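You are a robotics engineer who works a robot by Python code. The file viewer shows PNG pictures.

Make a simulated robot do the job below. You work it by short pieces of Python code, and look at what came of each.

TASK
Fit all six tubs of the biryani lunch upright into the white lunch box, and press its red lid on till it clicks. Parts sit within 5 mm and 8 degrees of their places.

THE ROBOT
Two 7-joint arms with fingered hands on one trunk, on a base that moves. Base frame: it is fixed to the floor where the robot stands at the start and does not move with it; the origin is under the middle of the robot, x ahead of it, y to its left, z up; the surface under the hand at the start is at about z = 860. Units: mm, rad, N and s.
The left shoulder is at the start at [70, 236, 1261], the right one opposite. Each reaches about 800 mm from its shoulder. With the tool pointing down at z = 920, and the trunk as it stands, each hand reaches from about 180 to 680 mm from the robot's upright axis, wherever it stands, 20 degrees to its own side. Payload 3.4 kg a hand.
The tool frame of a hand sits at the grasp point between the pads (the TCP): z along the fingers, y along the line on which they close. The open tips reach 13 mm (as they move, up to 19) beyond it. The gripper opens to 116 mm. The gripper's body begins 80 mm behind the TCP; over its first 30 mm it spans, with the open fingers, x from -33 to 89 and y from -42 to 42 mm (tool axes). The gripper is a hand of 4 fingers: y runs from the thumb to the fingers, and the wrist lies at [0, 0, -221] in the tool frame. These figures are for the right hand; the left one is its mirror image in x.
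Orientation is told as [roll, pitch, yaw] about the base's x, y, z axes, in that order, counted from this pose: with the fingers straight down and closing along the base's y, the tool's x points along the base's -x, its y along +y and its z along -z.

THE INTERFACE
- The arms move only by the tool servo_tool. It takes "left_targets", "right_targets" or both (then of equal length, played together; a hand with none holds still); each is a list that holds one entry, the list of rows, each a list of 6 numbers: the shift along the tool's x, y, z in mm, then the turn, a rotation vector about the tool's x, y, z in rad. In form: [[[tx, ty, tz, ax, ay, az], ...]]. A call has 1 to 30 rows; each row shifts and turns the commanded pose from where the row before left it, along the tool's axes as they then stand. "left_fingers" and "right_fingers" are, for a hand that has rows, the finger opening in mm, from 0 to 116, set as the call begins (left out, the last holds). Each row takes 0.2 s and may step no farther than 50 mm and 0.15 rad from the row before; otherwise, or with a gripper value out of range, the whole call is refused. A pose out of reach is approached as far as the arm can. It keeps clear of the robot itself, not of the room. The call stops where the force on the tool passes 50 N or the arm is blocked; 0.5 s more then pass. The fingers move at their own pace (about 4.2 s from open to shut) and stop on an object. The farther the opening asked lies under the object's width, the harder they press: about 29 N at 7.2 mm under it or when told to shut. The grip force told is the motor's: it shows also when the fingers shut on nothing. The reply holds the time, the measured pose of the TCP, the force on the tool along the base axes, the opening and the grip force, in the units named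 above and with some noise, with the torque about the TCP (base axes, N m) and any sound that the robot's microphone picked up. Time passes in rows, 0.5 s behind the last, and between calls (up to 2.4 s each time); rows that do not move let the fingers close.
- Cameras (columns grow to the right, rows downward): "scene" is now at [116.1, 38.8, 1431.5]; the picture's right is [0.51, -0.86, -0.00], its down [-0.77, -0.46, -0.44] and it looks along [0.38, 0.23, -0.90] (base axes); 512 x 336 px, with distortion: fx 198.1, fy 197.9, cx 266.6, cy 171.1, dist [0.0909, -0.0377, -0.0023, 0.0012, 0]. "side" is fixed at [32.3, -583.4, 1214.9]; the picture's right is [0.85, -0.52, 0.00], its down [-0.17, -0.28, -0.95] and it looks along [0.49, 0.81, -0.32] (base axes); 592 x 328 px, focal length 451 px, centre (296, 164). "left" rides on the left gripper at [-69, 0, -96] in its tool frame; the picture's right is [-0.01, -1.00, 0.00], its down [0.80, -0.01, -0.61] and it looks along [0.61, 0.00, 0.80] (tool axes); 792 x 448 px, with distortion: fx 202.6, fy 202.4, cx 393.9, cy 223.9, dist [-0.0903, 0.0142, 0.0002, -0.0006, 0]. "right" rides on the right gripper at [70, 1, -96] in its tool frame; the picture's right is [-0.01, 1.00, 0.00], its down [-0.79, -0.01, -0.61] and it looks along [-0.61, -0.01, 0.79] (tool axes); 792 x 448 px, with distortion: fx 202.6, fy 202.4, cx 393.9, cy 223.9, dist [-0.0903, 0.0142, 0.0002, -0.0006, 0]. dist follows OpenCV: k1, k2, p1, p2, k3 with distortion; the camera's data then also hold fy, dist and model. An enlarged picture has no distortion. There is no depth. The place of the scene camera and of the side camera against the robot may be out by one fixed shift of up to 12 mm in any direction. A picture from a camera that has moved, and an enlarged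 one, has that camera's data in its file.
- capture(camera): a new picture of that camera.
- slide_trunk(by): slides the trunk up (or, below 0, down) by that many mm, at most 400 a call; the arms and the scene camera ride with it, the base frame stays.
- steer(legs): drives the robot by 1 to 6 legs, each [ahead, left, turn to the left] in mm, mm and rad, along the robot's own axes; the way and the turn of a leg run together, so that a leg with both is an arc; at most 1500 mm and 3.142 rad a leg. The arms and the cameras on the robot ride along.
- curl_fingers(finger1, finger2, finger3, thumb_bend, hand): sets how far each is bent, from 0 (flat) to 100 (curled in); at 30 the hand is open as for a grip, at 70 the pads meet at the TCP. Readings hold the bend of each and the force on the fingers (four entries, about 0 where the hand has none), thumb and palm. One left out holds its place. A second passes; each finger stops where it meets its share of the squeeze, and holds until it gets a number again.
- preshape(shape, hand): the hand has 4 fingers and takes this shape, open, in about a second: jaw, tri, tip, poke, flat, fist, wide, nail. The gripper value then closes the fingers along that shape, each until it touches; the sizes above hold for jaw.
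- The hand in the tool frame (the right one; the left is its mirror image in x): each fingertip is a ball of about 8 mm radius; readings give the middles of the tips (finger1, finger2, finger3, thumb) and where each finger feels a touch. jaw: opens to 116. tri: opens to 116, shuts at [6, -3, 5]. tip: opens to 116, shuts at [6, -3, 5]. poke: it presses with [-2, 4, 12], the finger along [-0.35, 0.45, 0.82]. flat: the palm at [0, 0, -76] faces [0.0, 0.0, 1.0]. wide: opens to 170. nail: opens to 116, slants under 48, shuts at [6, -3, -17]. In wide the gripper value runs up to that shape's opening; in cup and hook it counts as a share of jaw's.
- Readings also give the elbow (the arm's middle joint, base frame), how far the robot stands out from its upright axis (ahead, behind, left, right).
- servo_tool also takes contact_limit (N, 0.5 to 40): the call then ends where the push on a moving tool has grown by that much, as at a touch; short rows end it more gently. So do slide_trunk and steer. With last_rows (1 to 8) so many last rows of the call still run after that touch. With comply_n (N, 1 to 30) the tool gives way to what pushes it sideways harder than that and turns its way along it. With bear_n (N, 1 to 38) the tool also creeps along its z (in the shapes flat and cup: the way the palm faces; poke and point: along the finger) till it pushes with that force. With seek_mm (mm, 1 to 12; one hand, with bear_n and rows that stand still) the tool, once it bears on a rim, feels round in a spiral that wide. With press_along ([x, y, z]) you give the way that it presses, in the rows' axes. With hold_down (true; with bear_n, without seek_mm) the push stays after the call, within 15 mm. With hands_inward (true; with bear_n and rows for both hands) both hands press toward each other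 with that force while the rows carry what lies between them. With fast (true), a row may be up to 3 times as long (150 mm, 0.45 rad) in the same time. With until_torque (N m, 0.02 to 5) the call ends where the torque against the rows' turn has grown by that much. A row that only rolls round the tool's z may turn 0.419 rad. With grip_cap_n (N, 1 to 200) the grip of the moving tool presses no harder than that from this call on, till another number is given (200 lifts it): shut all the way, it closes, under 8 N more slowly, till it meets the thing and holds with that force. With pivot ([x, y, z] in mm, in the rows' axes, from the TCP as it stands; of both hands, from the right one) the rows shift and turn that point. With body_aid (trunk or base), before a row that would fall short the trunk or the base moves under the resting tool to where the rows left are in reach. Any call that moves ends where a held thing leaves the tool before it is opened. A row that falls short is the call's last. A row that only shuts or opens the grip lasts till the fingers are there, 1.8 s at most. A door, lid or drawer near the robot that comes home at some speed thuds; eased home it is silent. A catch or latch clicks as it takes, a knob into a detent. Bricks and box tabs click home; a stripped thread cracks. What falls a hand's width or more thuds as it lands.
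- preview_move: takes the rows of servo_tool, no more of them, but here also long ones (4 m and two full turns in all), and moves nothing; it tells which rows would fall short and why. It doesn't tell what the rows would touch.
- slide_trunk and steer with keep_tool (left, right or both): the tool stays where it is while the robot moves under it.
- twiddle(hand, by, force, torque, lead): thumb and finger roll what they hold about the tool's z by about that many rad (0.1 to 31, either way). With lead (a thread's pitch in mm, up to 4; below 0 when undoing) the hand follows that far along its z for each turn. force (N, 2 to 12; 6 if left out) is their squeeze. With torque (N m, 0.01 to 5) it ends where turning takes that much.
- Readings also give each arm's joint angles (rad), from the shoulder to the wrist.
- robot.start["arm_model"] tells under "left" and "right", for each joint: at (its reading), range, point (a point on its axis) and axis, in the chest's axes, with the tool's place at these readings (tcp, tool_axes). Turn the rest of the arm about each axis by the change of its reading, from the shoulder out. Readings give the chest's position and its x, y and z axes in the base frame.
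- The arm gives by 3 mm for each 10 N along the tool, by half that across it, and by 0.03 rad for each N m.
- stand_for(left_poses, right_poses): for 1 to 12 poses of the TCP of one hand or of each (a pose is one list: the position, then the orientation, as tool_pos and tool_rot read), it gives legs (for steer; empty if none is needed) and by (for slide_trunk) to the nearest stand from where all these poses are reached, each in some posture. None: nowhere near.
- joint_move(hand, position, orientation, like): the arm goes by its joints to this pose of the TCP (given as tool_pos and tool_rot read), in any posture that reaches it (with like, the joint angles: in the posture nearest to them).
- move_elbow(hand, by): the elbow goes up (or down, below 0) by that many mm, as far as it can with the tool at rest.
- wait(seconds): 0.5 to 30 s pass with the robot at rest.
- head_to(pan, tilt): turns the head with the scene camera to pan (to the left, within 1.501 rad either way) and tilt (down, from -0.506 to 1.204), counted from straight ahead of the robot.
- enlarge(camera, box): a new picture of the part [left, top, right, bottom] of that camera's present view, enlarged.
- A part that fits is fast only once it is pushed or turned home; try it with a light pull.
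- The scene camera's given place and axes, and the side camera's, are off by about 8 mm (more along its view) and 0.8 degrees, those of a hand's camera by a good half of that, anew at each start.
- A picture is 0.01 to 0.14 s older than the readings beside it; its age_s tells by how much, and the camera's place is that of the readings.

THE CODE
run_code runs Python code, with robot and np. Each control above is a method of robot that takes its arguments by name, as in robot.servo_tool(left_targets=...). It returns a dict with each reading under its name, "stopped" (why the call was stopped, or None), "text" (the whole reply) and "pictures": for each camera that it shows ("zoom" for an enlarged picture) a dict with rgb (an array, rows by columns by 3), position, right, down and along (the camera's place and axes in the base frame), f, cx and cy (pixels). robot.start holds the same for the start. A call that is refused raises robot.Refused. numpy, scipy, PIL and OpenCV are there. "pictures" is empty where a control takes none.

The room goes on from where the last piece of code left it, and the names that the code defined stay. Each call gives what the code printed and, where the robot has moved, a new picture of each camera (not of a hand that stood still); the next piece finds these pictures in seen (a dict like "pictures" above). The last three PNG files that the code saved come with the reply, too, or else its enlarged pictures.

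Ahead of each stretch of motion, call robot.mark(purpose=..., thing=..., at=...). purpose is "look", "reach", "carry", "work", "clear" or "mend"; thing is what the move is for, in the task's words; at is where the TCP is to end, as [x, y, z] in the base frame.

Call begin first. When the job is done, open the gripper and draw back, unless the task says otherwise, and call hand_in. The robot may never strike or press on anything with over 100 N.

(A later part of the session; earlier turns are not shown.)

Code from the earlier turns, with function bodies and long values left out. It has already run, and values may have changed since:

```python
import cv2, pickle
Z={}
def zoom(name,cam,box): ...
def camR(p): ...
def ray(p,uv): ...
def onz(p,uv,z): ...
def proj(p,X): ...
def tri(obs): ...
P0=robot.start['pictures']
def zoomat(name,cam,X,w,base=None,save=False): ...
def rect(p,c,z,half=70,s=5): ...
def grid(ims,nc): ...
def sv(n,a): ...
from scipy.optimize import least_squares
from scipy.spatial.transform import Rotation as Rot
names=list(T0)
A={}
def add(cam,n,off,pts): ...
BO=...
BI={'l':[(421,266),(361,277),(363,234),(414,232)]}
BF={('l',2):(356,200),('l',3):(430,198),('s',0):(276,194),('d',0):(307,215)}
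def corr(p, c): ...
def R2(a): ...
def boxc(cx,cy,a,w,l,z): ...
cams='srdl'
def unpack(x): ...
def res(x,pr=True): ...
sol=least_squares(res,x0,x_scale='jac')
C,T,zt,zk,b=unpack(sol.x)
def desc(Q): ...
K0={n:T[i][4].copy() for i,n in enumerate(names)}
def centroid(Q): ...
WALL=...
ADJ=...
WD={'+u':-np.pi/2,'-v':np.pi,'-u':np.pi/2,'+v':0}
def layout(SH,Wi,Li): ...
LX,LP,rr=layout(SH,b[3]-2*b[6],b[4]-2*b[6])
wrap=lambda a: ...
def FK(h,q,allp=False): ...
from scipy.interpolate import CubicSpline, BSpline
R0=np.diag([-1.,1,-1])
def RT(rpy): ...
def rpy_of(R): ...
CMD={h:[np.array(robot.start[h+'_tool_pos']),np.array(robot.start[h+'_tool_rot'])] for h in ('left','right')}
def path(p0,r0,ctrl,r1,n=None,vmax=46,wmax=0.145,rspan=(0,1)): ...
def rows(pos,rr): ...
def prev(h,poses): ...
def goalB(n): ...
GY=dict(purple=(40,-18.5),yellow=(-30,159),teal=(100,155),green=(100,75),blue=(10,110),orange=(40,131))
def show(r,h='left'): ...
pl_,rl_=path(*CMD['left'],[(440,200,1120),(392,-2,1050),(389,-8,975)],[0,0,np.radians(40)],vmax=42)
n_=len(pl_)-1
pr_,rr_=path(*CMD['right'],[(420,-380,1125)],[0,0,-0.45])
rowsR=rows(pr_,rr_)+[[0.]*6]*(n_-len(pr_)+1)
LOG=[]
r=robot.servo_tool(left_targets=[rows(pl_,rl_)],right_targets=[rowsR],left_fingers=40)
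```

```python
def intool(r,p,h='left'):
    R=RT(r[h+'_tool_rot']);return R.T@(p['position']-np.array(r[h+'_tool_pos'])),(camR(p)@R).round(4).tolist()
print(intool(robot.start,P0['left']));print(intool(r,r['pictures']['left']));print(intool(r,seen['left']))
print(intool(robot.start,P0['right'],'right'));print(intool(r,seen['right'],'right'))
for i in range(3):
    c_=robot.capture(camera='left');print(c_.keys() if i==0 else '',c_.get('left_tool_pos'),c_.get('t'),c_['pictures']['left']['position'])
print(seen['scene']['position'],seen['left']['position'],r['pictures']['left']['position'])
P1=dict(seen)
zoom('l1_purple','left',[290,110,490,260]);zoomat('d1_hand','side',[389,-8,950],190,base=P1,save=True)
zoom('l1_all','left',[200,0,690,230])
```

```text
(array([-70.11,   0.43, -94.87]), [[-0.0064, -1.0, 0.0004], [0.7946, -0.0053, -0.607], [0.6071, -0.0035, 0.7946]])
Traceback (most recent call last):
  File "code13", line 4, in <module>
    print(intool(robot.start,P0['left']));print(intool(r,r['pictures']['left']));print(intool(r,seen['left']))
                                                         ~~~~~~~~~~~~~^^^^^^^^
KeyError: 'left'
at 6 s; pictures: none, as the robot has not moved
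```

```python
print(r['pictures'].keys());print(intool(r,seen['left']))
print(intool(robot.start,P0['right'],'right'));print(intool(r,seen['right'],'right'))
for i in range(3):
    c_=robot.capture(camera='left');print(c_.keys() if i==0 else '',c_.get('left_tool_pos'),c_.get('t'),c_['pictures']['left']['position'])
print(seen['scene']['position'],seen['left']['position'])
P1=dict(seen)
zoom('l1_purple','left',[290,110,490,260]);zoomat('d1_hand','side',[389,-8,950],190,base=P1,save=True)
zoom('l1_all','left',[200,0,690,230])
```

```text
dict_keys([])
(array([-69.29,   2.11, -96.66]), [[-0.0095, -0.9999, 0.0012], [0.7953, -0.0083, -0.6062], [0.6061, -0.0047, 0.7953]])
(array([ 68.7 ,  -0.69, -96.63]), [[-0.0081, 1.0, -0.0024], [-0.7951, -0.0079, -0.6064], [-0.6064, -0.003, 0.7952]])
(array([ 68.75,   1.87, -96.7 ]), [[-0.0099, 0.9999, 0.0005], [-0.7955, -0.0075, -0.606], [-0.606, -0.0064, 0.7954]])
dict_keys(['stopped', 'text', 'taken', 'pictures']) None None [ 438.5   37.1 1071.3]
 None None [ 438.5   37.1 1071.3]
 None None [ 438.5   37.1 1071.3]
[ 116.    35.  1430.7] [ 438.5   37.1 1071.3]
l1_purple {'position': array([ 438.5,   37.1, 1071.3]), 'right': array([ 0.65, -0.76, -0.  ]), 'down': array([-0.6 , -0.52,  0.6 ]), 'along': array([-0.46, -0.39, -0.8 ]), 'f': 575.5, 'cx': 407.6, 'cy': 341.5, 'age_s': 0.105, 'rgb': (447, 792, 3)}
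l1_all {'position': array([ 438.5,   37.1, 1071.3]), 'right': array([ 0.65, -0.76, -0.  ]), 'down': array([-0.6 , -0.52,  0.6 ]), 'along': array([-0.46, -0.39, -0.8 ]), 'f': 280.2, 'cx': 311.8, 'cy': 399.3, 'age_s': 0.105, 'rgb': (447, 792, 3)}
at 6 s; pictures: l1_purple.png, d1_hand.png, l1_all.png
```

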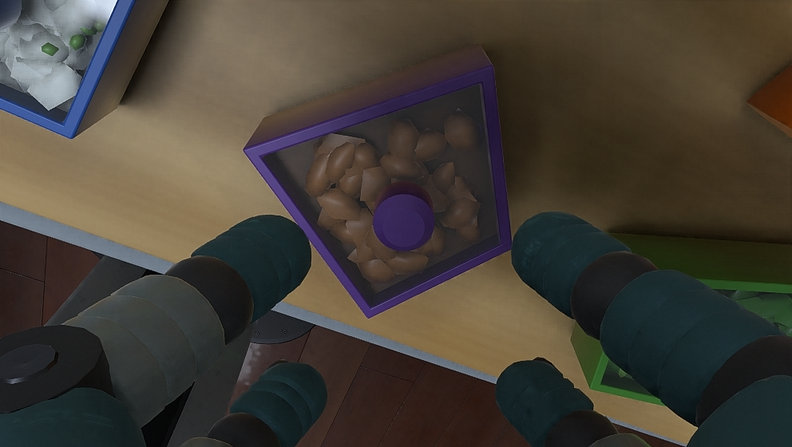

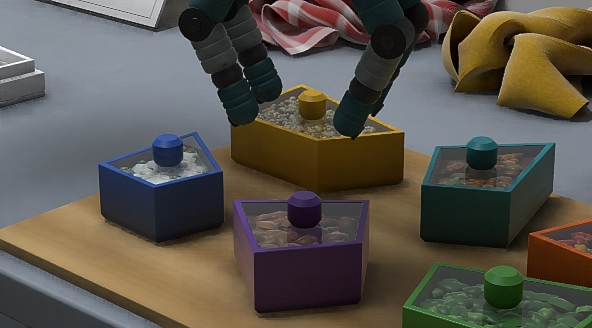

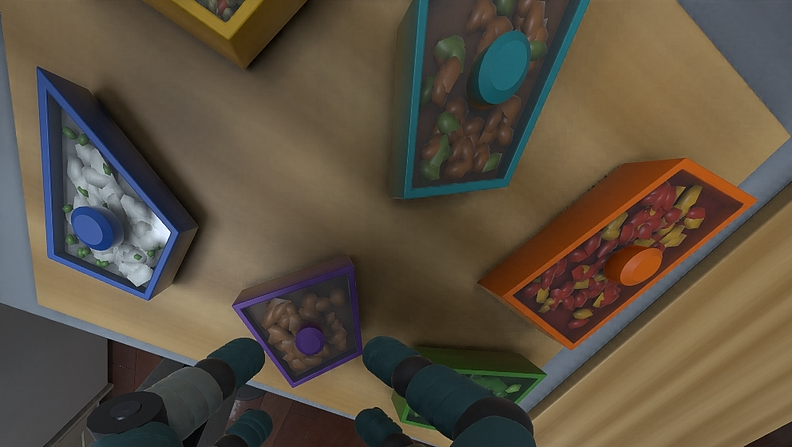

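```python
from scipy.ndimage import map_coordinates, gaussian_filter
def samp(img,xy): 
    return np.stack([map_coordinates(img[...,c],[xy[...,1],xy[...,0]],order=1,mode='nearest') for c in range(3)],-1)
def feat(p,sig=0.8):
    k='_f%g'%sig
    if k not in p: p[k]=gaussian_filter(np.sqrt(p['rgb'].astype(np.float32)+4)*16,(sig,sig,0))
    return p[k]
def findline(p,a,bb,w=4,n=40,t0=.1,t1=.9,mask=None):
    a=np.array(a);bb=np.array(bb);d=bb-a;L=np.linalg.norm(d);nn=np.array([-d[1],d[0]])/L;H,W=p['rgb'].shape[:2]
    t=np.linspace(t0,t1,n);c=a+t[:,None]*d;ok=(c[:,0]>w+2)&(c[:,0]<W-w-3)&(c[:,1]>w+2)&(c[:,1]<H-w-3)
    if mask is not None: ok[ok]=~mask[c[ok,1].astype(int),c[ok,0].astype(int)]
    if ok.sum()<8: return None
    c=c[ok];t=t[ok];s=np.arange(-w-1,w+1.01,.25)
    v=samp(feat(p),c[:,None]+s[None,:,None]*nn);g=np.linalg.norm(v[:,4:]-v[:,:-4],axis=2);s=s[2:-2]
    tt=(t-t[0])/(t[-1]-t[0]);o=np.arange(-w,w+.01,.25);D=o[:,None,None]*(1-tt)+o[None,:,None]*tt
    idx=np.clip(np.round((D-s[0])*4).astype(int),0,len(s)-1);S=np.sqrt(g[np.arange(len(t)),idx]).mean(2)
    i,j=np.unravel_index(S.argmax(),S.shape)
    if min(i,j)==0 or max(i,j)==len(o)-1: return None
    return np.array([c[0]+o[i]*nn,c[-1]+o[j]*nn]),S.max()**2
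def draw(p,polys,img=None,col=(255,255,0),closed=True,k=1):
    im=(p['rgb'] if img is None else img).copy()
    if img is None and k!=1: im=cv2.resize(im,None,fx=k,fy=k,interpolation=cv2.INTER_CUBIC)
    for X in polys: cv2.polylines(im,[np.int32(np.clip(((proj(p,X)+.5)*k-.5)*16,-1e6,1e6))],closed,col,1,cv2.LINE_AA,4)
    return im
# nominal camera in the tool frame
Rn=np.array([[-0.008,-1,0.0008],[0.795,-0.0068,-0.6066],[0.6066,-0.0041,0.795]]);U,_,Vt=np.linalg.svd(Rn);Rn=U@Vt;tn=np.array([-69.3,0.3,-95.8])
def toolcam(p,c=np.zeros(6)):
    q=dict(p);q['position']=tn;q['right'],q['down'],q['along']=Rn;return corr(q,c)
def sph(p,X,rad):
    d=X-p['position'];L=np.linalg.norm(d);d=d/L;e1=np.cross(d,p['down']);e1/=np.linalg.norm(e1);e2=np.cross(d,e1);th=np.linspace(0,2*np.pi,60)
    return X+rad*L/np.sqrt(L*L-rad*rad)*(np.cos(th)[:,None]*e1+np.sin(th)[:,None]*e2)
tips1=np.array(r['left_fingertips'])
zoom('l1_tips','left',[310,170,480,266])
p=toolcam(Z['l1_tips'],C['l']);p['rgb']=np.clip(p['rgb']*2.2,0,255).astype(np.uint8)
im=draw(p,[sph(p,t,8) for t in tips1],k=2);p2=toolcam(Z['l1_tips']);im=draw(p2,[sph(p2,t,8) for t in tips1],im,(255,0,0),k=2);sv('l1_tips',im)
p=toolcam(Z['l_b3'],C['l']);p['rgb']=np.clip(p['rgb']*1.8,0,255).astype(np.uint8);t0_=np.array(robot.start['left_fingertips'])
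im=draw(p,[sph(p,t,8) for t in t0_]);p2=toolcam(Z['l_b3']);im=draw(p2,[sph(p2,t,8) for t in t0_],im,(255,0,0));sv('l0_tips',im)
p=zoomat('d1_tips','side',[389,-8,945],105,base=P1);p=corr(p,C['d']);p['rgb']=np.clip(p['rgb']*2.2,0,255).astype(np.uint8)
tw=tips1@RT(r['left_tool_rot']).T+r['left_tool_pos'];sv('d1_tips',draw(p,[sph(p,t,8) for t in tw],k=2))
```

```text
l1_tips {'position': array([ 438.5,   37.1, 1071.3]), 'right': array([ 0.65, -0.76, -0.  ]), 'down': array([-0.6 , -0.52,  0.6 ]), 'along': array([-0.46, -0.39, -0.8 ]), 'f': 921.7, 'cx': 390.1, 'cy': 251.4, 'age_s': 0.105, 'rgb': (447, 792, 3)}
at 6 s; pictures: l1_tips.png, l0_tips.png, d1_tips.png
```

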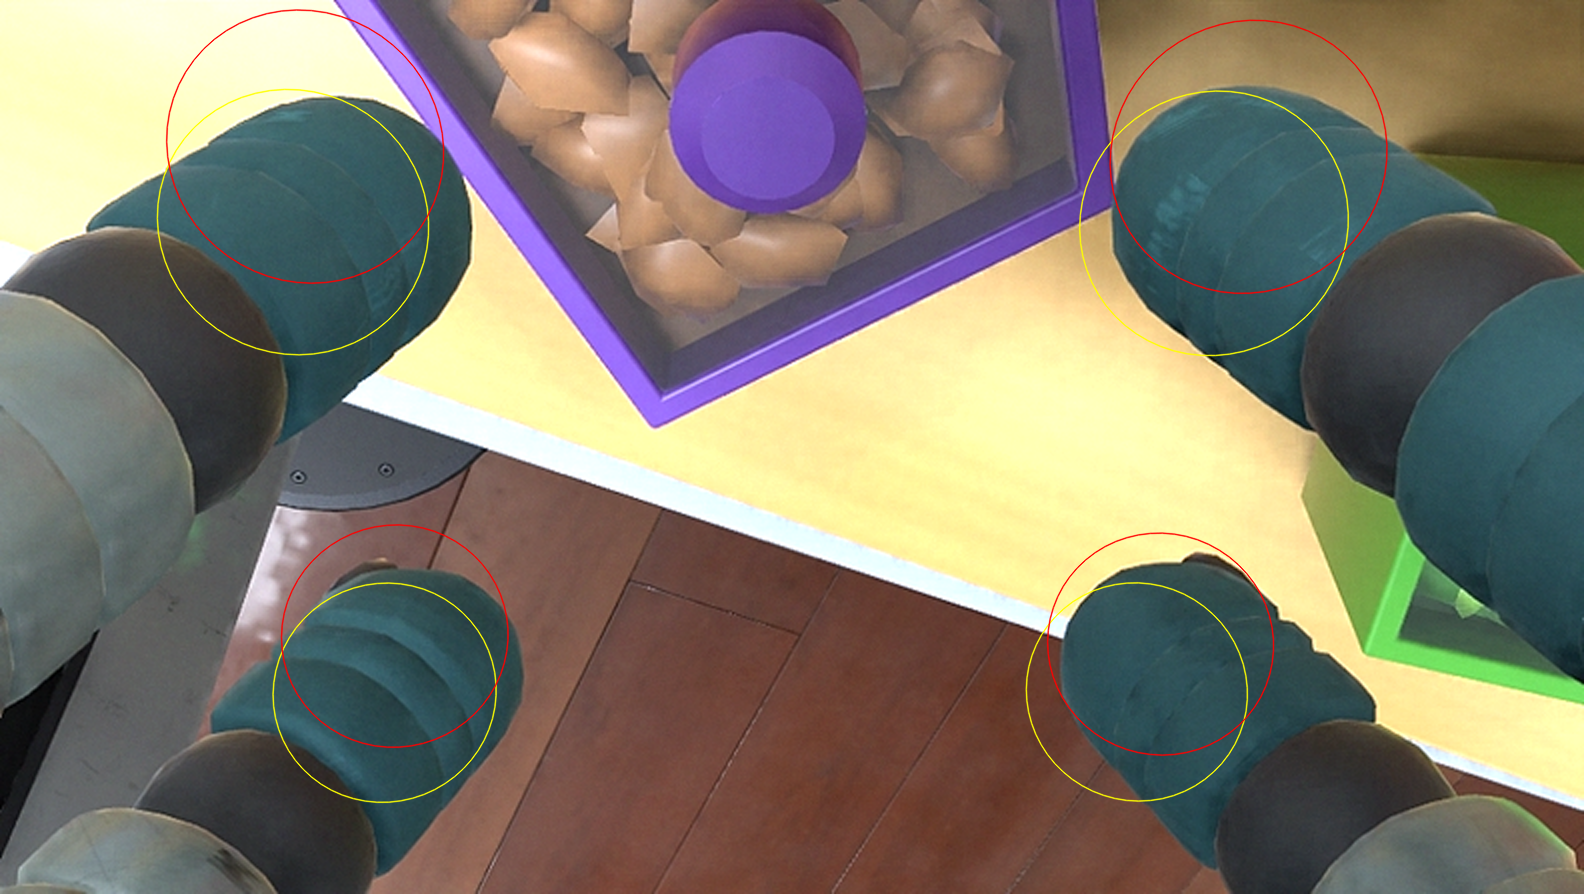

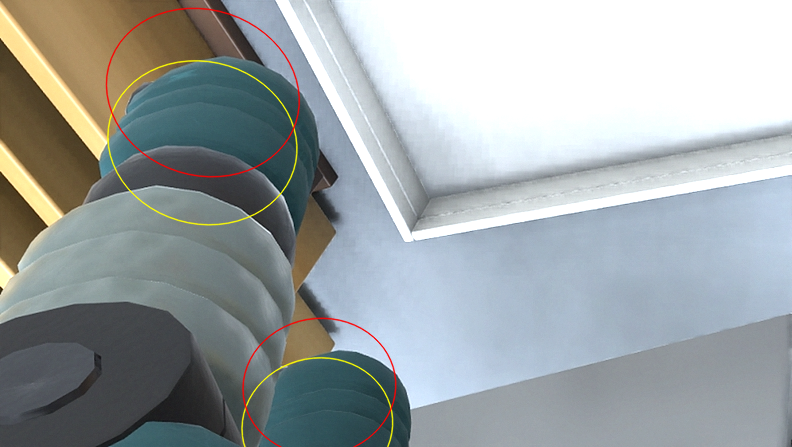

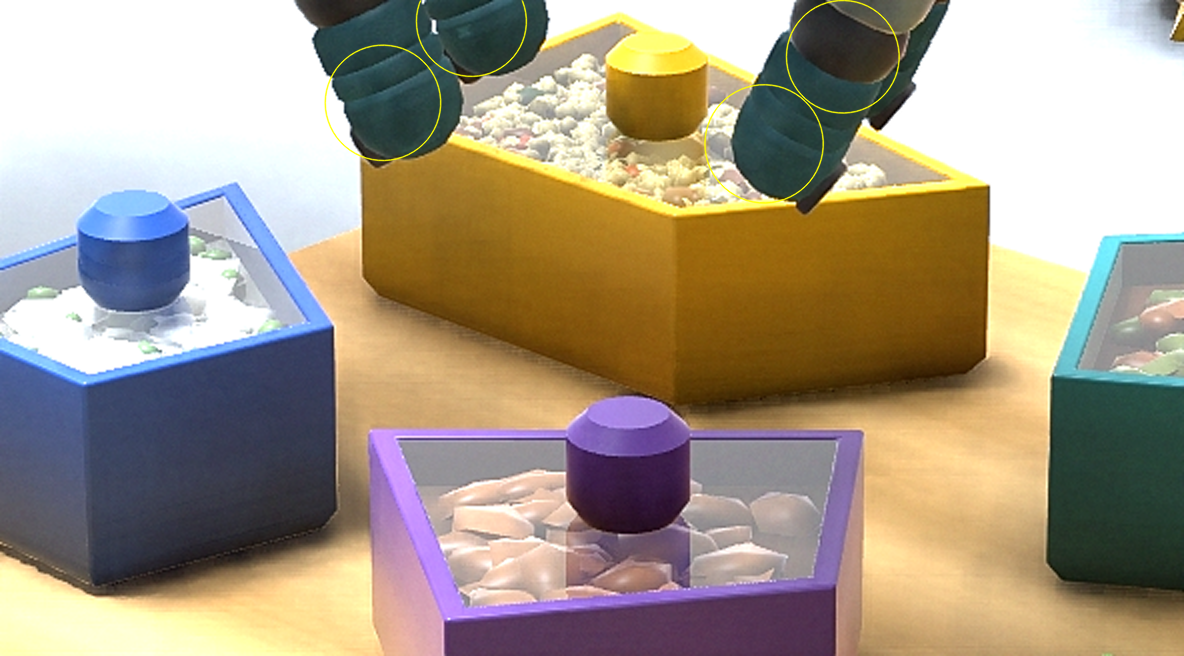

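```python
for n,w in (('blue',290),('teal',200),('orange',260)): zoomat('l1_'+n,'left',[*K0[n],903],w,base=P1)
for n in ('green','teal','orange'): zoomat('r1_'+n,'right',[*K0[n],903],200,base=P1)
VIEW={'s':'s','r':'r','d':'d','l':'l','l1':'l','r1':'r'}
PT=[]  # (picture, tub, index, uv, sigma)
for (c,n),pts in A.items():
    for i,q in enumerate(pts):
        if q is not None: PT.append((c+'_'+n,n,i,q,1.5))
for pic,n,pts in [('l1_purple','purple',[(494,66),(512,249),(368,319),(244,150),(403,222)]),('l1_all','blue',[(38,67),(179,232),(149,300),(47,262),(92,228)]),('l1_all','teal',[None,(508,185),(402,198),None,(506,63)]),('l1_all','orange',[(757,201),(572,349),(501,297),(681,163),(645,266)]),('l1_all','yellow',[None,None,(232,41)]),('l1_tips','purple',[None]*4+[(384,69)])]:
    for i,q in enumerate(pts):
        if q is not None: PT.append((pic,n,i,q,1.5))
TIPL=np.array([(170.7,112.2),(207.2,337.7),(584.2,334.7),(620.7,107.2)]);TIPD=np.array([(246.2,9.2),(201.7,50.2),(395.2,71.2)])
tipsm=np.array([[-19,28,4.4],[19,27.7,4.4],[19,-27.7,4.4],[-19,-27.8,4.4]])
VN=['r','l','l1','r1']
def cams_of(x):
    Cc={c:x[6*i:6*i+6] for i,c in enumerate(cams)};V={v:x[94+6*i:100+6*i] for i,v in enumerate(VN)}
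    return Cc,{v:Cc[c]+V.get(v,0) for v,c in VIEW.items()},V
def light(p): return {k:v for k,v in p.items() if k!='rgb' and not k.startswith('_')}
def tool_from_cam(pc,c):
    tc=toolcam({},c);Rw=camR(pc).T@camR(tc);return pc['position']-Rw@tc['position'],Rw
def seg_of(x,o,i):
    _,T_,zt_,_,b_=unpack(x[:94])
    if o in names: Q=np.c_[T_[names.index(o)][:4],[zt_]*4]
    elif o=='bo': Q=boxc(*b_[:6])
    elif o=='bi': Q=boxc(b_[0],b_[1],b_[2],b_[3]-2*b_[6],b_[4]-2*b_[6],b_[5])
    return Q[[i,(i+1)%4]]
def ldist(uv,m):
    d=uv[1]-uv[0];nn=np.array([-d[1],d[0]])/np.linalg.norm(d);return (m-uv[0])@nn
ED=[]
def res2(x):
    Cc,CV,V=cams_of(x);_,T_,zt_,zk_,b_=unpack(x[:94]);cache={}
    def pc(k):
        if k not in cache: cache[k]=corr(light(Z[k]),CV[k.split('_')[0]])
        return cache[k]
    o=[]
    for k,n,i,q,s in PT: o+=list((proj(pc(k),[*T_[names.index(n)][i],zt_ if i<4 else zk_])[0]-q)/s)
    Xo=boxc(*b_[:6]);Xi=boxc(b_[0],b_[1],b_[2],b_[3]-2*b_[6],b_[4]-2*b_[6],b_[5]);Xf=Xi.copy();Xf[:,2]=b_[7]
    for c in BO:
        for i in range(4):
            p=pc(c+'_b%d'%i); o+=list((proj(p,Xo[i])[0]-BO[c][i])/2)
            if c in BI: o+=list((proj(p,Xi[i])[0]-BI[c][i])/2)
            if (c,i) in BF: o+=list((proj(p,Xf[i])[0]-BF[c,i])/2)
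    o+=list((proj(toolcam(light(Z['l1_tips']),Cc['l']),tipsm)-TIPL).ravel()/3)
    tp,Rw=tool_from_cam(pc('l1_tips'),Cc['l']);o+=list((proj(pc('d_tips1'),tipsm[:3]@Rw.T+tp)-TIPD).ravel()/1.5)
    for k,ob,i,m in ED: o+=list(ldist(proj(pc(k),seg_of(x,ob,i)),m)/0.6)
    for c in cams:
        s=(8,.01) if c in 'sd' else (3,.006)
        o+=list(Cc[c][:3]/s[0])+list(Cc[c][3:]/s[1])
    for v in VN: o+=list(V[v][:3]/1.)+list(V[v][3:]/.002)
    return np.array(o)
Z['d_tips1']=Z['d1_tips']
s2=least_squares(res2,np.r_[sol.x,np.zeros(24)],x_scale='jac',max_nfev=12)
def report(x):
    Cc,CV,V=cams_of(x);_,T_,zt_,zk_,b_=unpack(x[:94])
    for c in cams: print(c,Cc[c][:3],np.degrees(Cc[c][3:]))
    for c in V: print('view',c,V[c][:3],np.degrees(V[c][3:]))
    print(zt_,zk_,b_,np.degrees(b_[2]))
    tp,Rw=tool_from_cam(corr(Z['l1_tips'],CV['l1']),Cc['l']);print('tool',tp,np.degrees(rpy_of(Rw)))
    for n,t in zip(names,T_): print(n,t[4],*desc(t[:4]))
report(s2.x)
Cc,CV,V=cams_of(s2.x)
for k in Z:
    v,_,o=k.partition('_')
    if v not in VIEW: continue
    obs=[o] if o in names else (['bo','bi'] if o in ('b0','b1','b2','b3','box') else [])
    for ob in obs:
        for i in range(4):
            feat(Z[k]);p=corr(Z[k],CV[v]);uv=proj(p,seg_of(s2.x,ob,i))
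            if v=='d' and ob in('bo','bi'): continue
            f=findline(p,uv[0],uv[1],w=2.5,n=80)
            if f and f[1]>4: ED.append((k,ob,i,f[0]))
print(len(ED))
s3=least_squares(res2,s2.x,x_scale='jac',loss='soft_l1',f_scale=1.5,max_nfev=12);report(s3.x);print(np.sqrt(np.mean(s3.fun**2)))
```

```text
s [-1.89  5.76  0.17] [-0.13 -0.15 -0.1 ]
r [ 2.16 -1.94 -6.23] [ 0.18 -0.39 -0.38]
d [-5.48 11.14  5.11] [-0.05 -0.16  0.35]
l [-1.48 -2.26 -3.23] [0.47 0.19 0.87]
view r [ 0.24 -0.22 -0.69] [ 0.02 -0.04 -0.04]
view l [0.1  0.38 0.29] [-0.02  0.04 -0.02]
view l1 [ 0.93 -0.74 -0.34] [0.08 0.01 0.1 ]
view r1 [0. 0. 0.] [0. 0. 0.]
904.0621181937169 919.0834547446485 [303.63 494.56   0.19 132.29 245.34 890.18   3.72 866.62] 10.793809992483189
tool [387.14  -7.67 975.04] [ 0.01 -0.22 40.07]
yellow [479.19 132.34] [114.03  55.73  77.44  72.83] [ 72.83  72.38 119.9   94.89] -5838.2566398054005
blue [365.1  109.29] [69.24 44.33 51.1  76.04] [ 61.47 105.84 102.37  90.32] -3419.2310206536913
purple [386.32  -6.34] [55.82 55.2  68.42 74.1 ] [ 83.85 108.12  89.94  78.09] -3944.7458056476526
teal [516.02   8.71] [84.87 49.12 62.2  72.14] [ 59.49 104.4   89.14 106.97] -4164.718995030404
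orange [ 527.29 -110.93] [94.41 69.86 85.18 51.1 ] [ 76.36  90.32  75.97 117.36] -5230.23200085857
green [ 416.09 -131.19] [69.25 74.6  51.19 92.  ] [ 73.92  94.21 101.66  90.21] -4931.19823704388
149
s [-3.43  5.72 -1.16] [-0.17  0.01  0.  ]
r [ 1.92 -3.67 -7.84] [-0.1  -0.48 -0.36]
d [-5.99 10.11  2.13] [-0.14 -0.09  0.45]
l [-1.47 -2.18 -3.25] [0.5  0.17 0.97]
view r [ 0.15 -0.02 -0.43] [-0.02 -0.05  0.01]
view l [0.1  0.65 0.12] [ 0.05  0.03 -0.08]
view l1 [ 1.23 -0.88 -0.23] [-0.    0.02  0.15]
view r1 [ 0.05 -0.31 -0.02] [ 0.01  0.01 -0.04]
903.7293388344957 918.8262974720586 [303.93 495.23   0.19 132.53 246.4  889.76   3.6  865.56] 10.72624224123514
tool [387.27  -7.97 974.98] [-0.02 -0.14 40.03]
yellow [479.45 131.88] [114.63  56.04  77.62  73.31] [ 72.93  72.   120.48  94.59] -5890.787289332278
blue [365.06 108.95] [69.64 44.44 51.36 76.21] [ 61.42 105.84 102.24  90.5 ] -3445.509577469118
purple [386.16  -6.95] [56.35 55.54 68.74 74.81] [ 83.69 108.    90.26  78.05] -4003.7057413545417
teal [516.28   7.99] [85.98 49.51 62.53 72.84] [ 59.41 103.88  89.66 107.05] -4243.400684692358
orange [ 527.48 -112.18] [95.25 71.26 86.25 51.94] [ 77.07  90.09  76.07 116.77] -5393.281752781026
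green [ 415.72 -132.24] [69.75 75.14 51.55 92.82] [ 73.99  94.11 101.96  89.94] -5006.233318097406
0.7290576264352211
at 6 s; pictures: 084_zoom.png, 085_zoom.png, 086_zoom.png
```

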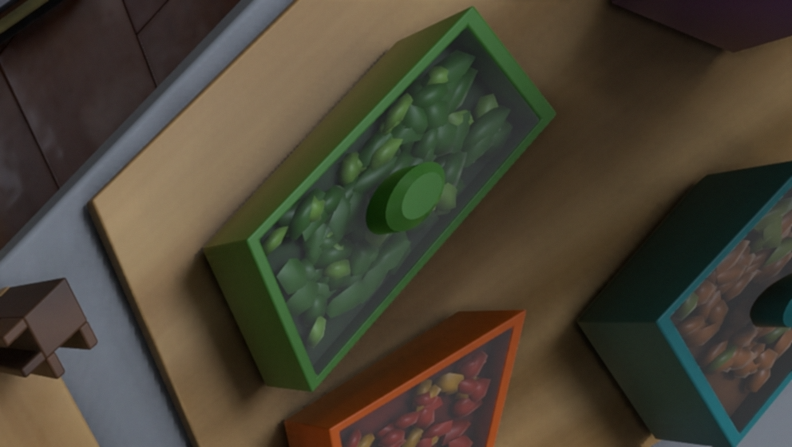

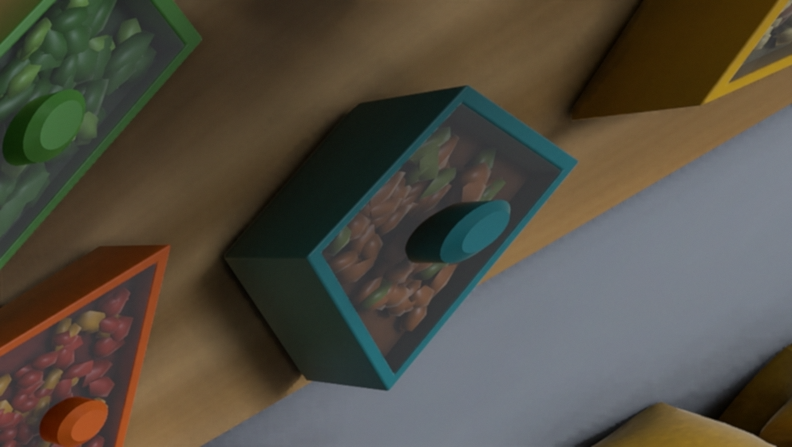

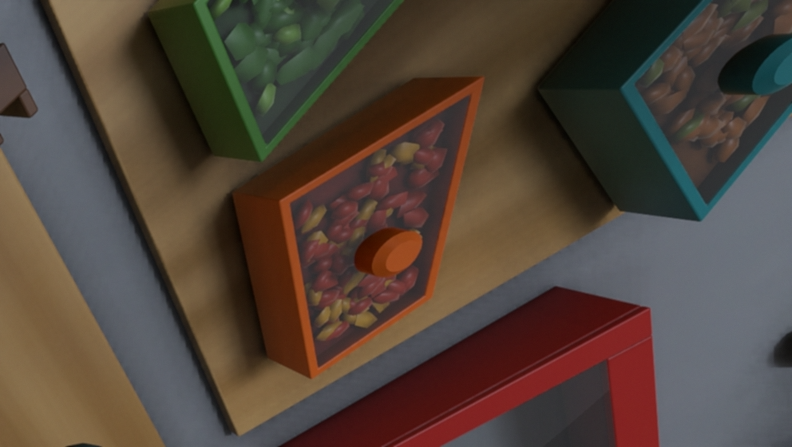

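```python
Cc,CV,V=cams_of(s3.x);_,T,zt,zk,b=unpack(s3.x[:94]);CL=Cc['l'].copy()
SH={n:T[i][:4]-T[i][4] for i,n in enumerate(names)};K0={n:T[i][4].copy() for i,n in enumerate(names)}
LX,LP,rr=layout(SH,b[3]-2*b[6],b[4]-2*b[6]);print(LX[18:],np.abs(rr).max(),b[3]-2*b[6],b[4]-2*b[6])
def move(ctrl,yaw=None,rpy=None,fingers=None,n=None,vmax=46,rspan=(0,1),tail=0,check=True,**kw):
    r1=np.array(rpy,float) if rpy is not None else (CMD['left'][1] if yaw is None else np.array([0,0,np.radians(yaw)]))
    pos,rr=path(*CMD['left'],ctrl,r1,n=n,vmax=vmax,rspan=rspan);rw=rows(pos,rr)+[[0.]*6]*tail
    assert len(rw)<=30,len(rw)
    if check:
        t=robot.preview_move(left_targets=[rw])['text'];assert t.startswith('every row'),t
    if fingers is not None: kw['left_fingers']=fingers
    r=robot.servo_tool(left_targets=[rw],**kw)
    if r['stopped']:
        e=np.array(r['left_tool_rot']);e[2]=rr[-1][2]+wrap(e[2]-rr[-1][2]);CMD['left']=[np.array(r['left_tool_pos']),e]
    else: CMD['left']=[pos[-1],rr[-1]]
    LOG.append((CMD['left'],r));print('rows',len(rw),'aim',pos[-1],np.degrees(rr[-1]));show(r);return r
def tcp_for(k,yaw,z): return np.r_[np.array(k)-19*np.array([np.cos(np.radians(yaw)),np.sin(np.radians(yaw))]),z]
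g=tcp_for(K0['purple'],40,918.3)+np.array([389-387.27,-8+7.97,0])
robot.mark(purpose='reach',thing='purple tub',at=g.tolist())
r=move([g+[0,0,25],g],fingers=30,vmax=10,contact_limit=3)
```

```text
[ 11.47  21.7  -17.57] 0.22644270509342837 125.33090313297248 239.20412799642614
rows 9 aim [373.34 -19.19 918.3 ] [ 0.  0. 40.]
stopped: None
t 9.2
left_tool_pos [371.7, -19.7, 918.4]
left_tool_rot [0.001, -0.002, 0.699]
left_wrist_force [-0.4, 1.1, -0.5]
left_wrist_torque [-0.02, 0.0, -0.01]
left_gripper_width 28.6
left_grasp_force 0.1
left_finger forces [0.0, 0.1, 0.1, 0.0, 0.1, 0.1]
left_fingertips [[-18.9, 23.0, 5.0], [17.9, 22.9, 4.8], [17.9, -23.0, 5.0], [-18.6, -22.9, 4.6]]
left_joint angles [1.243, 0.269, -1.621, 1.77, -1.913, 1.501, 0.648]
left_elbow [326.8, 281.3, 1172.4]
chest position [2.6, -0.3, 1259.1]
> left joints allow a turn about the tool's z of: [3.665, -2.793]
at 9 s; pictures: scene, left, side
```

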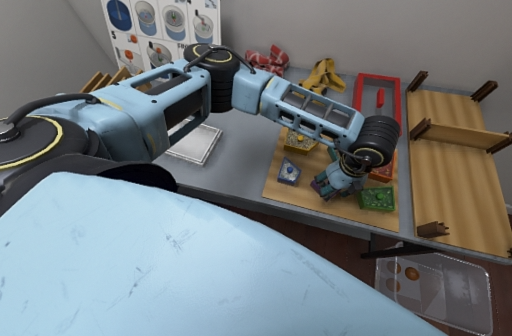

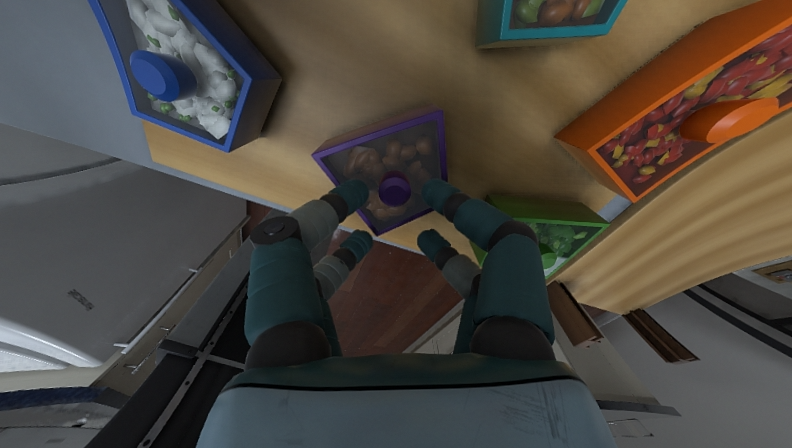

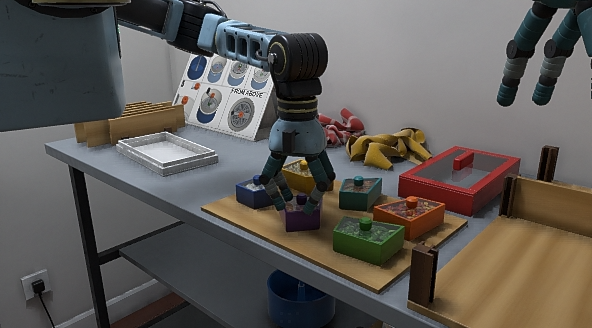

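```python
def bright(p,k=1.8):
    q=dict(p);q['rgb']=(255*np.clip(p['rgb']/255.*k,0,1)**0.8).astype(np.uint8);return q
def zm(cam,box): return robot.enlarge(camera=cam,box=[int(v) for v in box])['pictures']['zoom']
def fmask(p,tips):
    """finger mask in a hand picture (p given in the tool frame)"""
    m=np.zeros(p['rgb'].shape[:2],np.uint8)
    for t in np.array(tips):
        s=np.sign(t[1]);ch=[t,t+[0,s*9,-17],np.array([t[0],s*(38+.45*abs(t[1])),-42]),np.array([t[0],s*30,-80])]
        for a,c,ra in zip(ch[:-1],ch[1:],(10.5,12,13)):
            for u in np.linspace(0,1,6):
                X=a+(c-a)*u
                if ((X-p['position'])@p['along'])>ra+8: cv2.fillConvexPoly(m,np.int32(np.clip(proj(p,sph(p,X,ra)),-1e4,1e4)),1)
    return m>0
def outline(n): return np.c_[SH[n],np.zeros(4)]
def posed(X,R,t): return X@R.T+t
def fit_pose(pics,segs,R,t,prior=(5,5,5,.05,.05,.05),ws=(8,3,2),masks=None,minS=3,verb=True):
    """rigid fit of 3D segments to picture edges; corrections in the pictures' frame about t"""
    x=np.zeros(6)
    def cur(x): return Rot.from_rotvec(x[3:]).as_matrix()@R,t+x[:3]
    for w in ws:
        M=[]
        for k,p in enumerate(pics):
            for j,s in enumerate(segs):
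                S_=posed(s,*cur(x));S_=clipseg(p,S_)
                if S_ is None: continue
                uv=proj(p,S_);f=findline(p,uv[0],uv[1],w=w,n=70,t0=.04,t1=.96,mask=None if masks is None else masks[k])
                if f and f[1]>minS:
                    Rc,tc=cur(x);M.append((k,j,(S_-tc)@Rc,f[0],f[1]))
        def rs(x): return np.concatenate([ldist(proj(pics[k],posed(s,*cur(x))),m)/.7 for k,j,s,m,_ in M]+[x/np.array(prior)])
        so=least_squares(rs,x,loss='soft_l1',x_scale=[1,1,1,.02,.02,.02]);x=so.x
    if verb: print('edges',[(k,j,round(float(q)),np.round(so.fun[2*i:2*i+2]*.7,1).tolist()) for i,(k,j,_,_,q) in enumerate(M)])
    return cur(x)
def clipseg(p,S):
    u=np.linspace(0,1,101);X=S[0]+u[:,None]*(S[1]-S[0]);H,W=p['rgb'].shape[:2];uv=proj(p,X)
    ok=((X-p['position'])@p['along']>15)&(uv[:,0]>0)&(uv[:,0]<W)&(uv[:,1]>0)&(uv[:,1]<H)
    if ok.sum()<10: return None
    i=np.where(ok)[0];return X[[i[0],i[-1]]]
def segs_of(Q): return [Q[[i,(i+1)%len(Q)]] for i in range(len(Q))]
def circ(rad,z): th=np.linspace(0,2*np.pi,48);return np.c_[rad*np.cos(th),rad*np.sin(th),np.full(48,z)]
pz=zm('left',[290,95,490,250]);p=toolcam(pz,CL);tp,Rw=tool_from_cam(corr(pz,CL),CL);print('tool by camera',tp,np.degrees(rpy_of(Rw)))
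Ri=Rw.T;ti=Rw.T@(np.r_[K0['purple'],zt]-tp);print(ti)
mk=fmask(p,r['left_fingertips'])
Rf,tf=fit_pose([p],segs_of(outline('purple')),Ri,ti,prior=(5,5,5,.003,.003,.05),masks=[mk]);print(tf,np.degrees(Rot.from_matrix(Rf@Ri.T).as_rotvec()))
im=draw(bright(p),[posed(X,Rf,tf) for X in (outline('purple'),circ(6,15),circ(9,12))],k=2);im=draw(p,[sph(p,t,8) for t in np.array(r['left_fingertips'])],im,(255,0,0),k=2);sv('a',im)
pd=zoomat('tmp','side',[386,-7,915],99);sv('b',cv2.resize(bright(pd,2.2)['rgb'],None,fx=2,fy=2))
```

```text
tool by camera [371.16 -20.29 918.58] [ 0.12 -0.1  40.08]
[-20.04   0.52  14.89]
edges [(0, 0, 16, [-0.1, 0.1]), (0, 1, 57, [0.1, -0.1]), (0, 2, 50, [-0.3, 0.2]), (0, 3, 10, [0.2, -0.1])]
[-19.87   0.55  15.16] [-0.01  0.02 -0.14]
at 9 s; pictures: a.png, b.png
```

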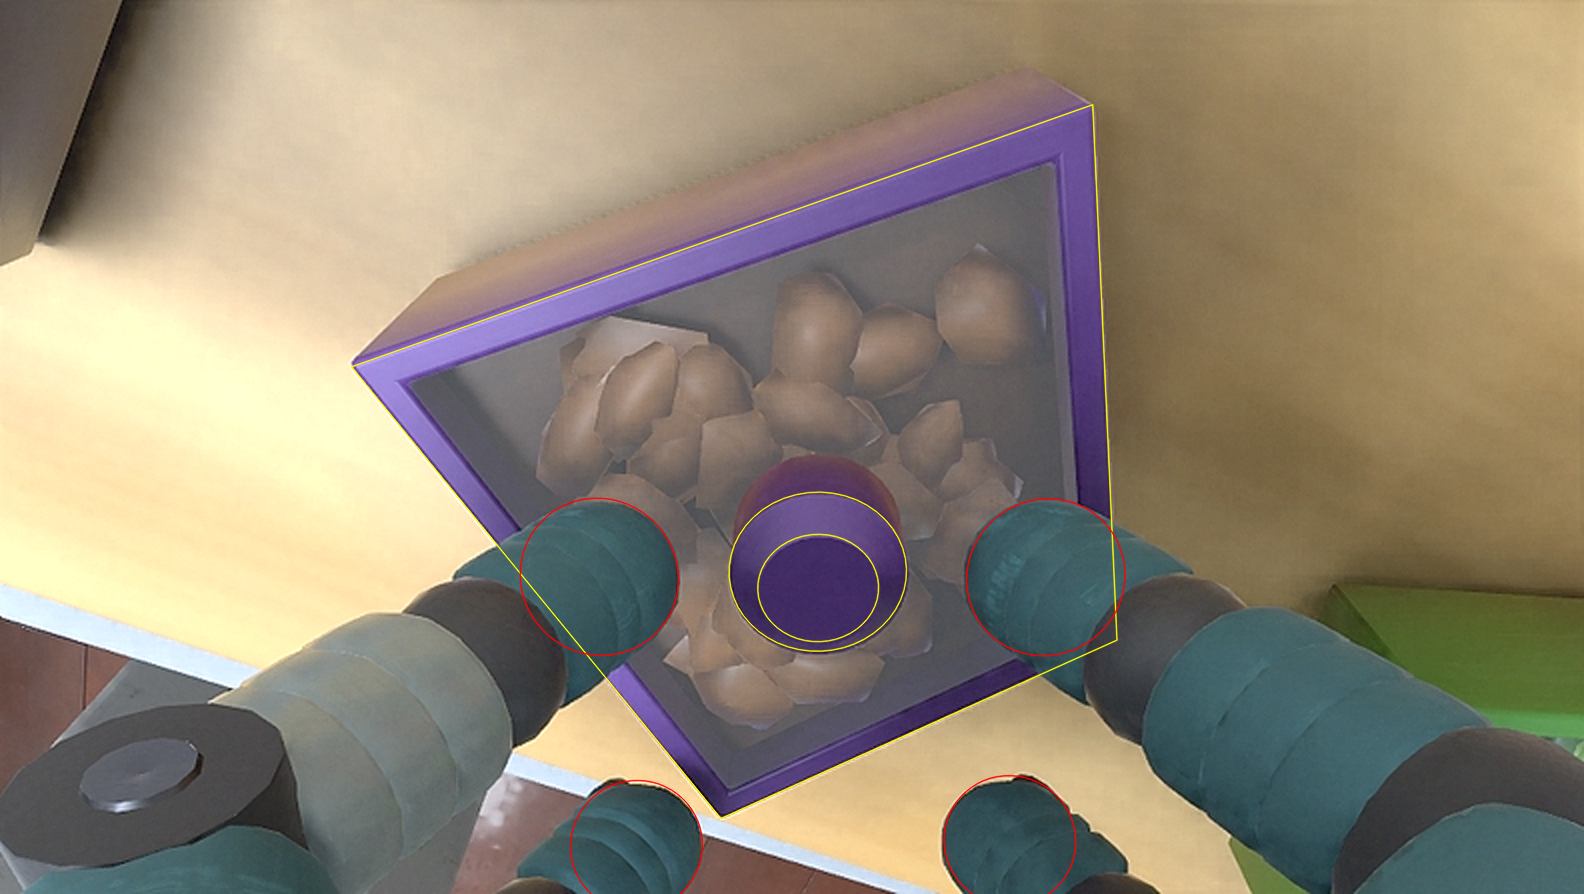

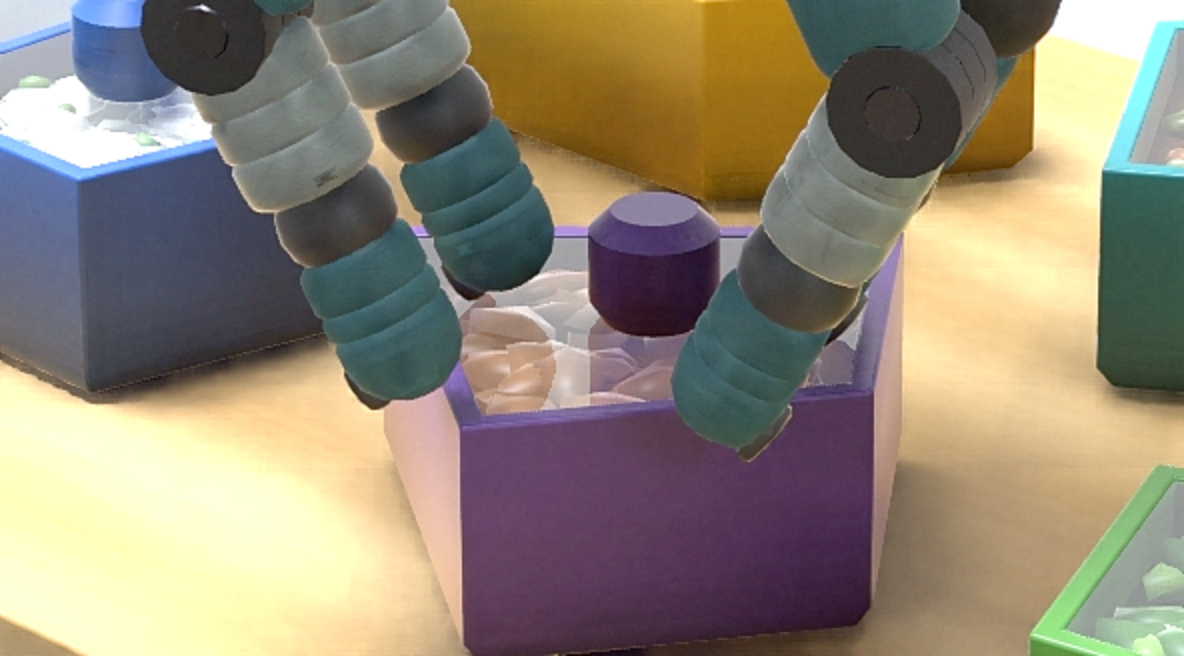

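```python
g=CMD['left'][0]+RT(CMD['left'][1])@np.array([-1.0,0.5,0.6])
robot.mark(purpose='reach',thing='purple tub',at=g.tolist())
r=move([g],n=1,tail=4,fingers=12)
def tub_in_hand(n,Ri,ti,tips,box=(270,70,520,260),prior=(5,5,3,.04,.04,.05),name='a',ws=(8,3,2)):
    pz=zm('left',box);p=toolcam(pz,CL);mk=fmask(p,tips)
    Rf,tf=fit_pose([p],segs_of(outline(n)),Ri,ti,prior=prior,masks=[mk],ws=ws)
    tp,Rw=tool_from_cam(corr(pz,CL),CL)
    print('tool by camera',tp,np.degrees(rpy_of(Rw)),'\ntub in tool',tf,'world',tp+Rw@tf,np.degrees(Rot.from_matrix(Rw@Rf).as_euler('xyz')))
    if name:
        im=draw(bright(p,1.5),[posed(X,Rf,tf) for X in (outline(n),circ(6,15),circ(9,12))],k=1.5);sv(name,im)
    return Rf,tf
Rf,tf=tub_in_hand('purple',Rf,tf-[-1,.5,.6],r['left_fingertips'])
pd=zoomat('tmp','side',[386,-7,915],99);sv('b',cv2.resize(bright(pd,2.2)['rgb'],None,fx=1.5,fy=1.5))
```

```text
rows 5 aim [373.78 -18.17 917.7 ] [ 0.  0. 40.]
stopped: None
t 10.7
left_tool_pos [372.0, -18.9, 916.8]
left_tool_rot [0.001, -0.002, 0.699]
left_wrist_force [-0.8, 0.0, -0.1]
left_wrist_torque [0.03, 0.06, -0.02]
left_gripper_width 15.2
left_grasp_force 15.1
left_finger forces [16.0, 0.1, 0.1, 0.0, 15.5, 0.0]
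left_fingertips [[-19.5, 14.3, 3.9], [19.3, 5.2, 1.7], [18.0, -6.2, 0.1], [-19.0, -14.6, 3.2]]
left_joint angles [1.241, 0.272, -1.623, 1.77, -1.913, 1.499, 0.646]
left_elbow [326.0, 280.7, 1173.6]
chest position [2.7, -0.3, 1259.1]
> left joints allow a turn about the tool's z of: [3.665, -2.793]
edges [(0, 0, 16, [0.0, 0.0]), (0, 1, 73, [0.0, -0.1]), (0, 2, 54, [0.1, -0.0]), (0, 3, 13, [-0.1, 0.0])]
tool by camera [370.98 -17.66 918.47] [ 0.14 -0.11 39.98] 
tub in tool [-19.07  -0.13  13.94] world [385.68  -5.47 904.57] [0.09 0.12 1.62]
at 11 s; pictures: scene, left, side, a.png, b.png
```

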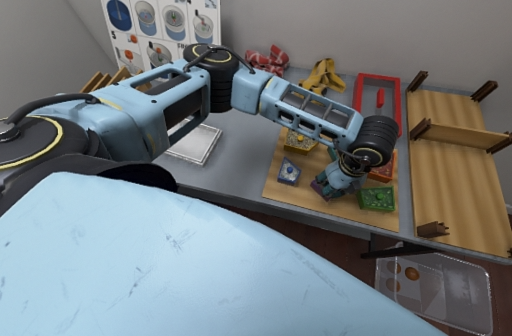

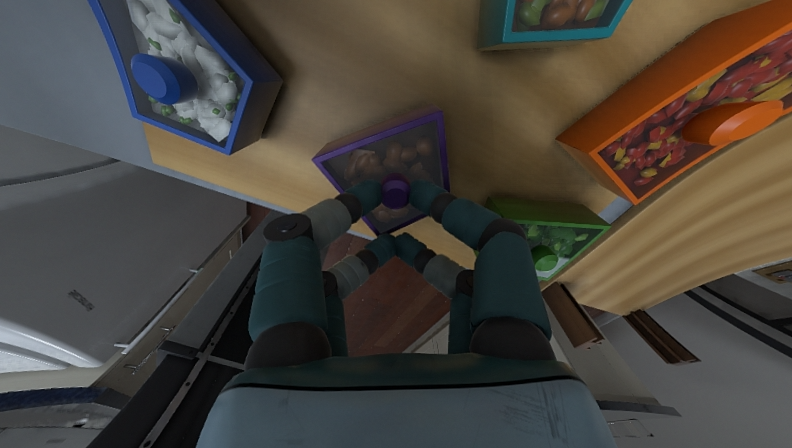

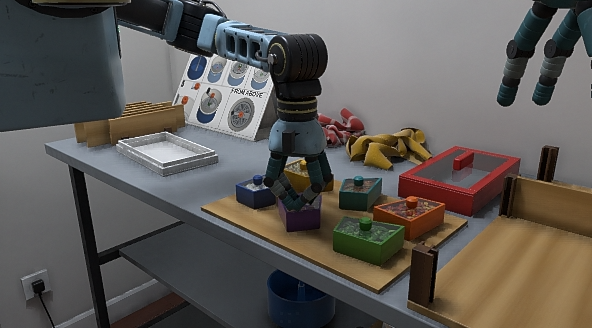

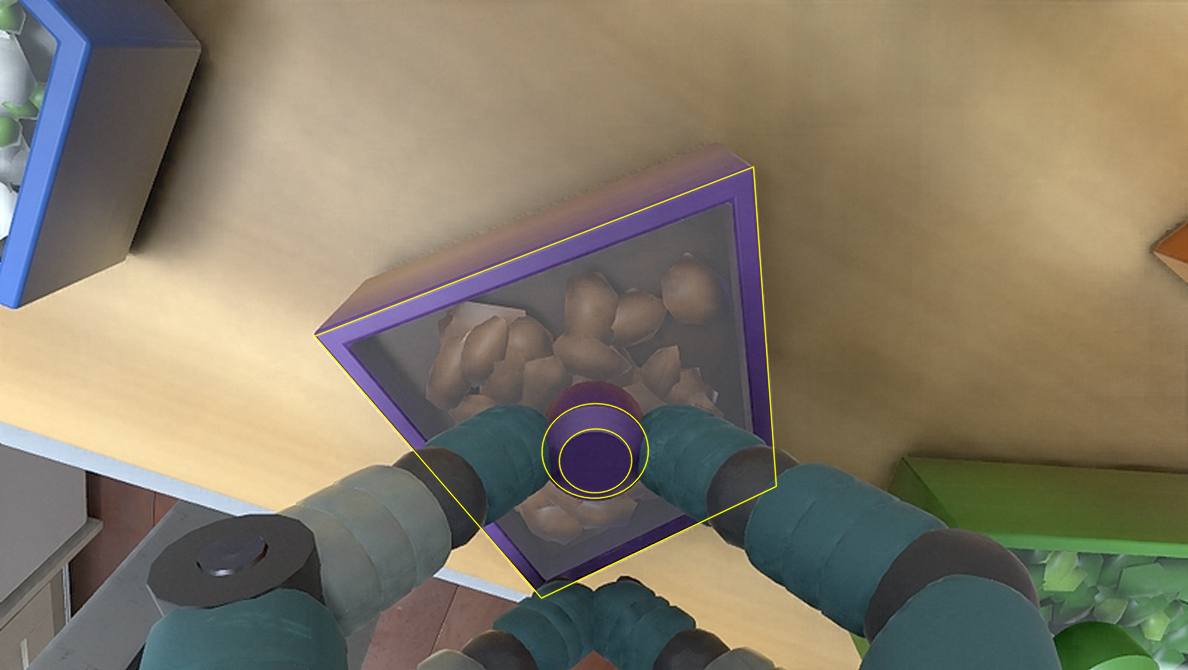

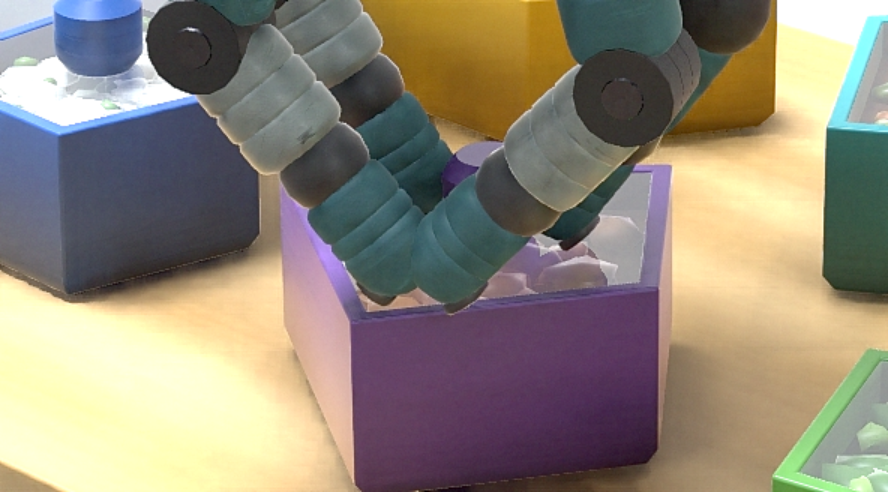

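```python
def layout2(SH,Wi,Li,ratio=2.0):
    x0=[];init={'teal':(30,75),'yellow':(30,0),'purple':(30,-85),'green':(-30,-80),'blue':(-35,0),'orange':(-30,75)}
    for n in names:
        _,e,w=[q for q in WALL if q[0]==n][0]; d=SH[n][(e+1)%4]-SH[n][e];x0+=[*init[n],WD[w]-np.arctan2(d[1],d[0])]
    def pl(x): return {n:SH[n]@R2(x[3*i+2]).T+x[3*i:3*i+2] for i,n in enumerate(names)}
    def rs(x):
        P=pl(x);o=[]
        for n,e,w in WALL:
            for q in (P[n][e],P[n][(e+1)%4]): o.append({'+u':Wi/2-q[0],'-u':Wi/2+q[0],'+v':Li/2-q[1],'-v':Li/2+q[1]}[w]-x[18])
        for a,i,c,j in ADJ:
            for (a,i,c,j) in ((a,i,c,j),(c,j,a,i)):
                d=P[a][(i+1)%4]-P[a][i];nn=np.array([-d[1],d[0]])/np.linalg.norm(d)
                for q in (P[c][j],P[c][(j+1)%4]): o.append(0.7*((q-P[a][i])@nn-ratio*x[18]))
        return np.array(o)
    s=least_squares(rs,np.r_[x0,1]); return s.x,pl(s.x),rs(s.x)
Wi,Li=b[3]-2*b[6],b[4]-2*b[6]
LX,LP,rr=layout2(SH,Wi,Li,1.5);print(LX[18],rr)
def yaw_of(Rm): return np.arctan2(Rm[1,0]-Rm[0,1],Rm[0,0]+Rm[1,1])
def place_pose(n,Rf,tf,near,z):
    i=names.index(n);want=LX[3*i+2]+b[2]+np.pi
    yaw=np.radians(near)+wrap(want-yaw_of(R0@Rf)-np.radians(near))
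    return np.r_[goalB(n)-(RT([0,0,yaw])@tf)[:2],z],np.degrees(yaw)
g,yw=place_pose('purple',Rf,tf,-18,951);print(g,yw)
c0=CMD['left'][0]
robot.mark(purpose='carry',thing='purple tub',at=[g[0],g[1],916])
r=move([c0+[0,0,50],c0+[0,5,95],(440,320,1015),g+[0,0,55],g+[0,0,25],g],yaw=yw,rspan=(.15,.9))
```

```text
1.3629764585580622 [-0.11  0.09  0.03  0.01  0.01  0.13 -0.02 -0.19  0.1   0.    0.09  0.01  0.05  0.07 -0.07  0.01  0.05  0.   -0.02 -0.15  0.03 -0.17 -0.17  0.03 -0.13 -0.04
 -0.04 -0.13  0.    0.05  0.05  0.    0.09 -0.   -0.    0.09  0.24 -0.18 -0.18  0.23  0.06 -0.11 -0.11  0.06  0.17 -0.04 -0.05  0.17]
[239.96 581.04 951.  ] -20.201107190487992
rows 25 aim [239.96 581.04 951.  ] [  0.    0.  -20.2]
stopped: None
t 17.3
left_tool_pos [239.5, 581.2, 949.4]
left_tool_rot [0.0, 0.0, -0.351]
left_wrist_force [-0.9, 0.3, 0.0]
left_wrist_torque [0.0, 0.04, -0.02]
left_gripper_width 11.5
left_grasp_force 1.0
left_finger forces [2.0, 0.1, 0.0, 0.0, 2.1, 0.1]
left_fingertips [[-18.6, 15.1, 5.1], [18.8, 9.8, 3.7], [18.7, -10.1, 4.5], [-19.0, -14.3, 4.4]]
left_joint angles [1.285, 2.059, -1.684, 1.855, -1.543, 1.182, -2.142]
left_elbow [-28.8, 490.7, 1289.1]
chest position [1.3, 1.7, 1261.7]
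> left joints allow a turn about the tool's z of: [0.873, -5.061]
at 17 s; pictures: scene, left, side
```

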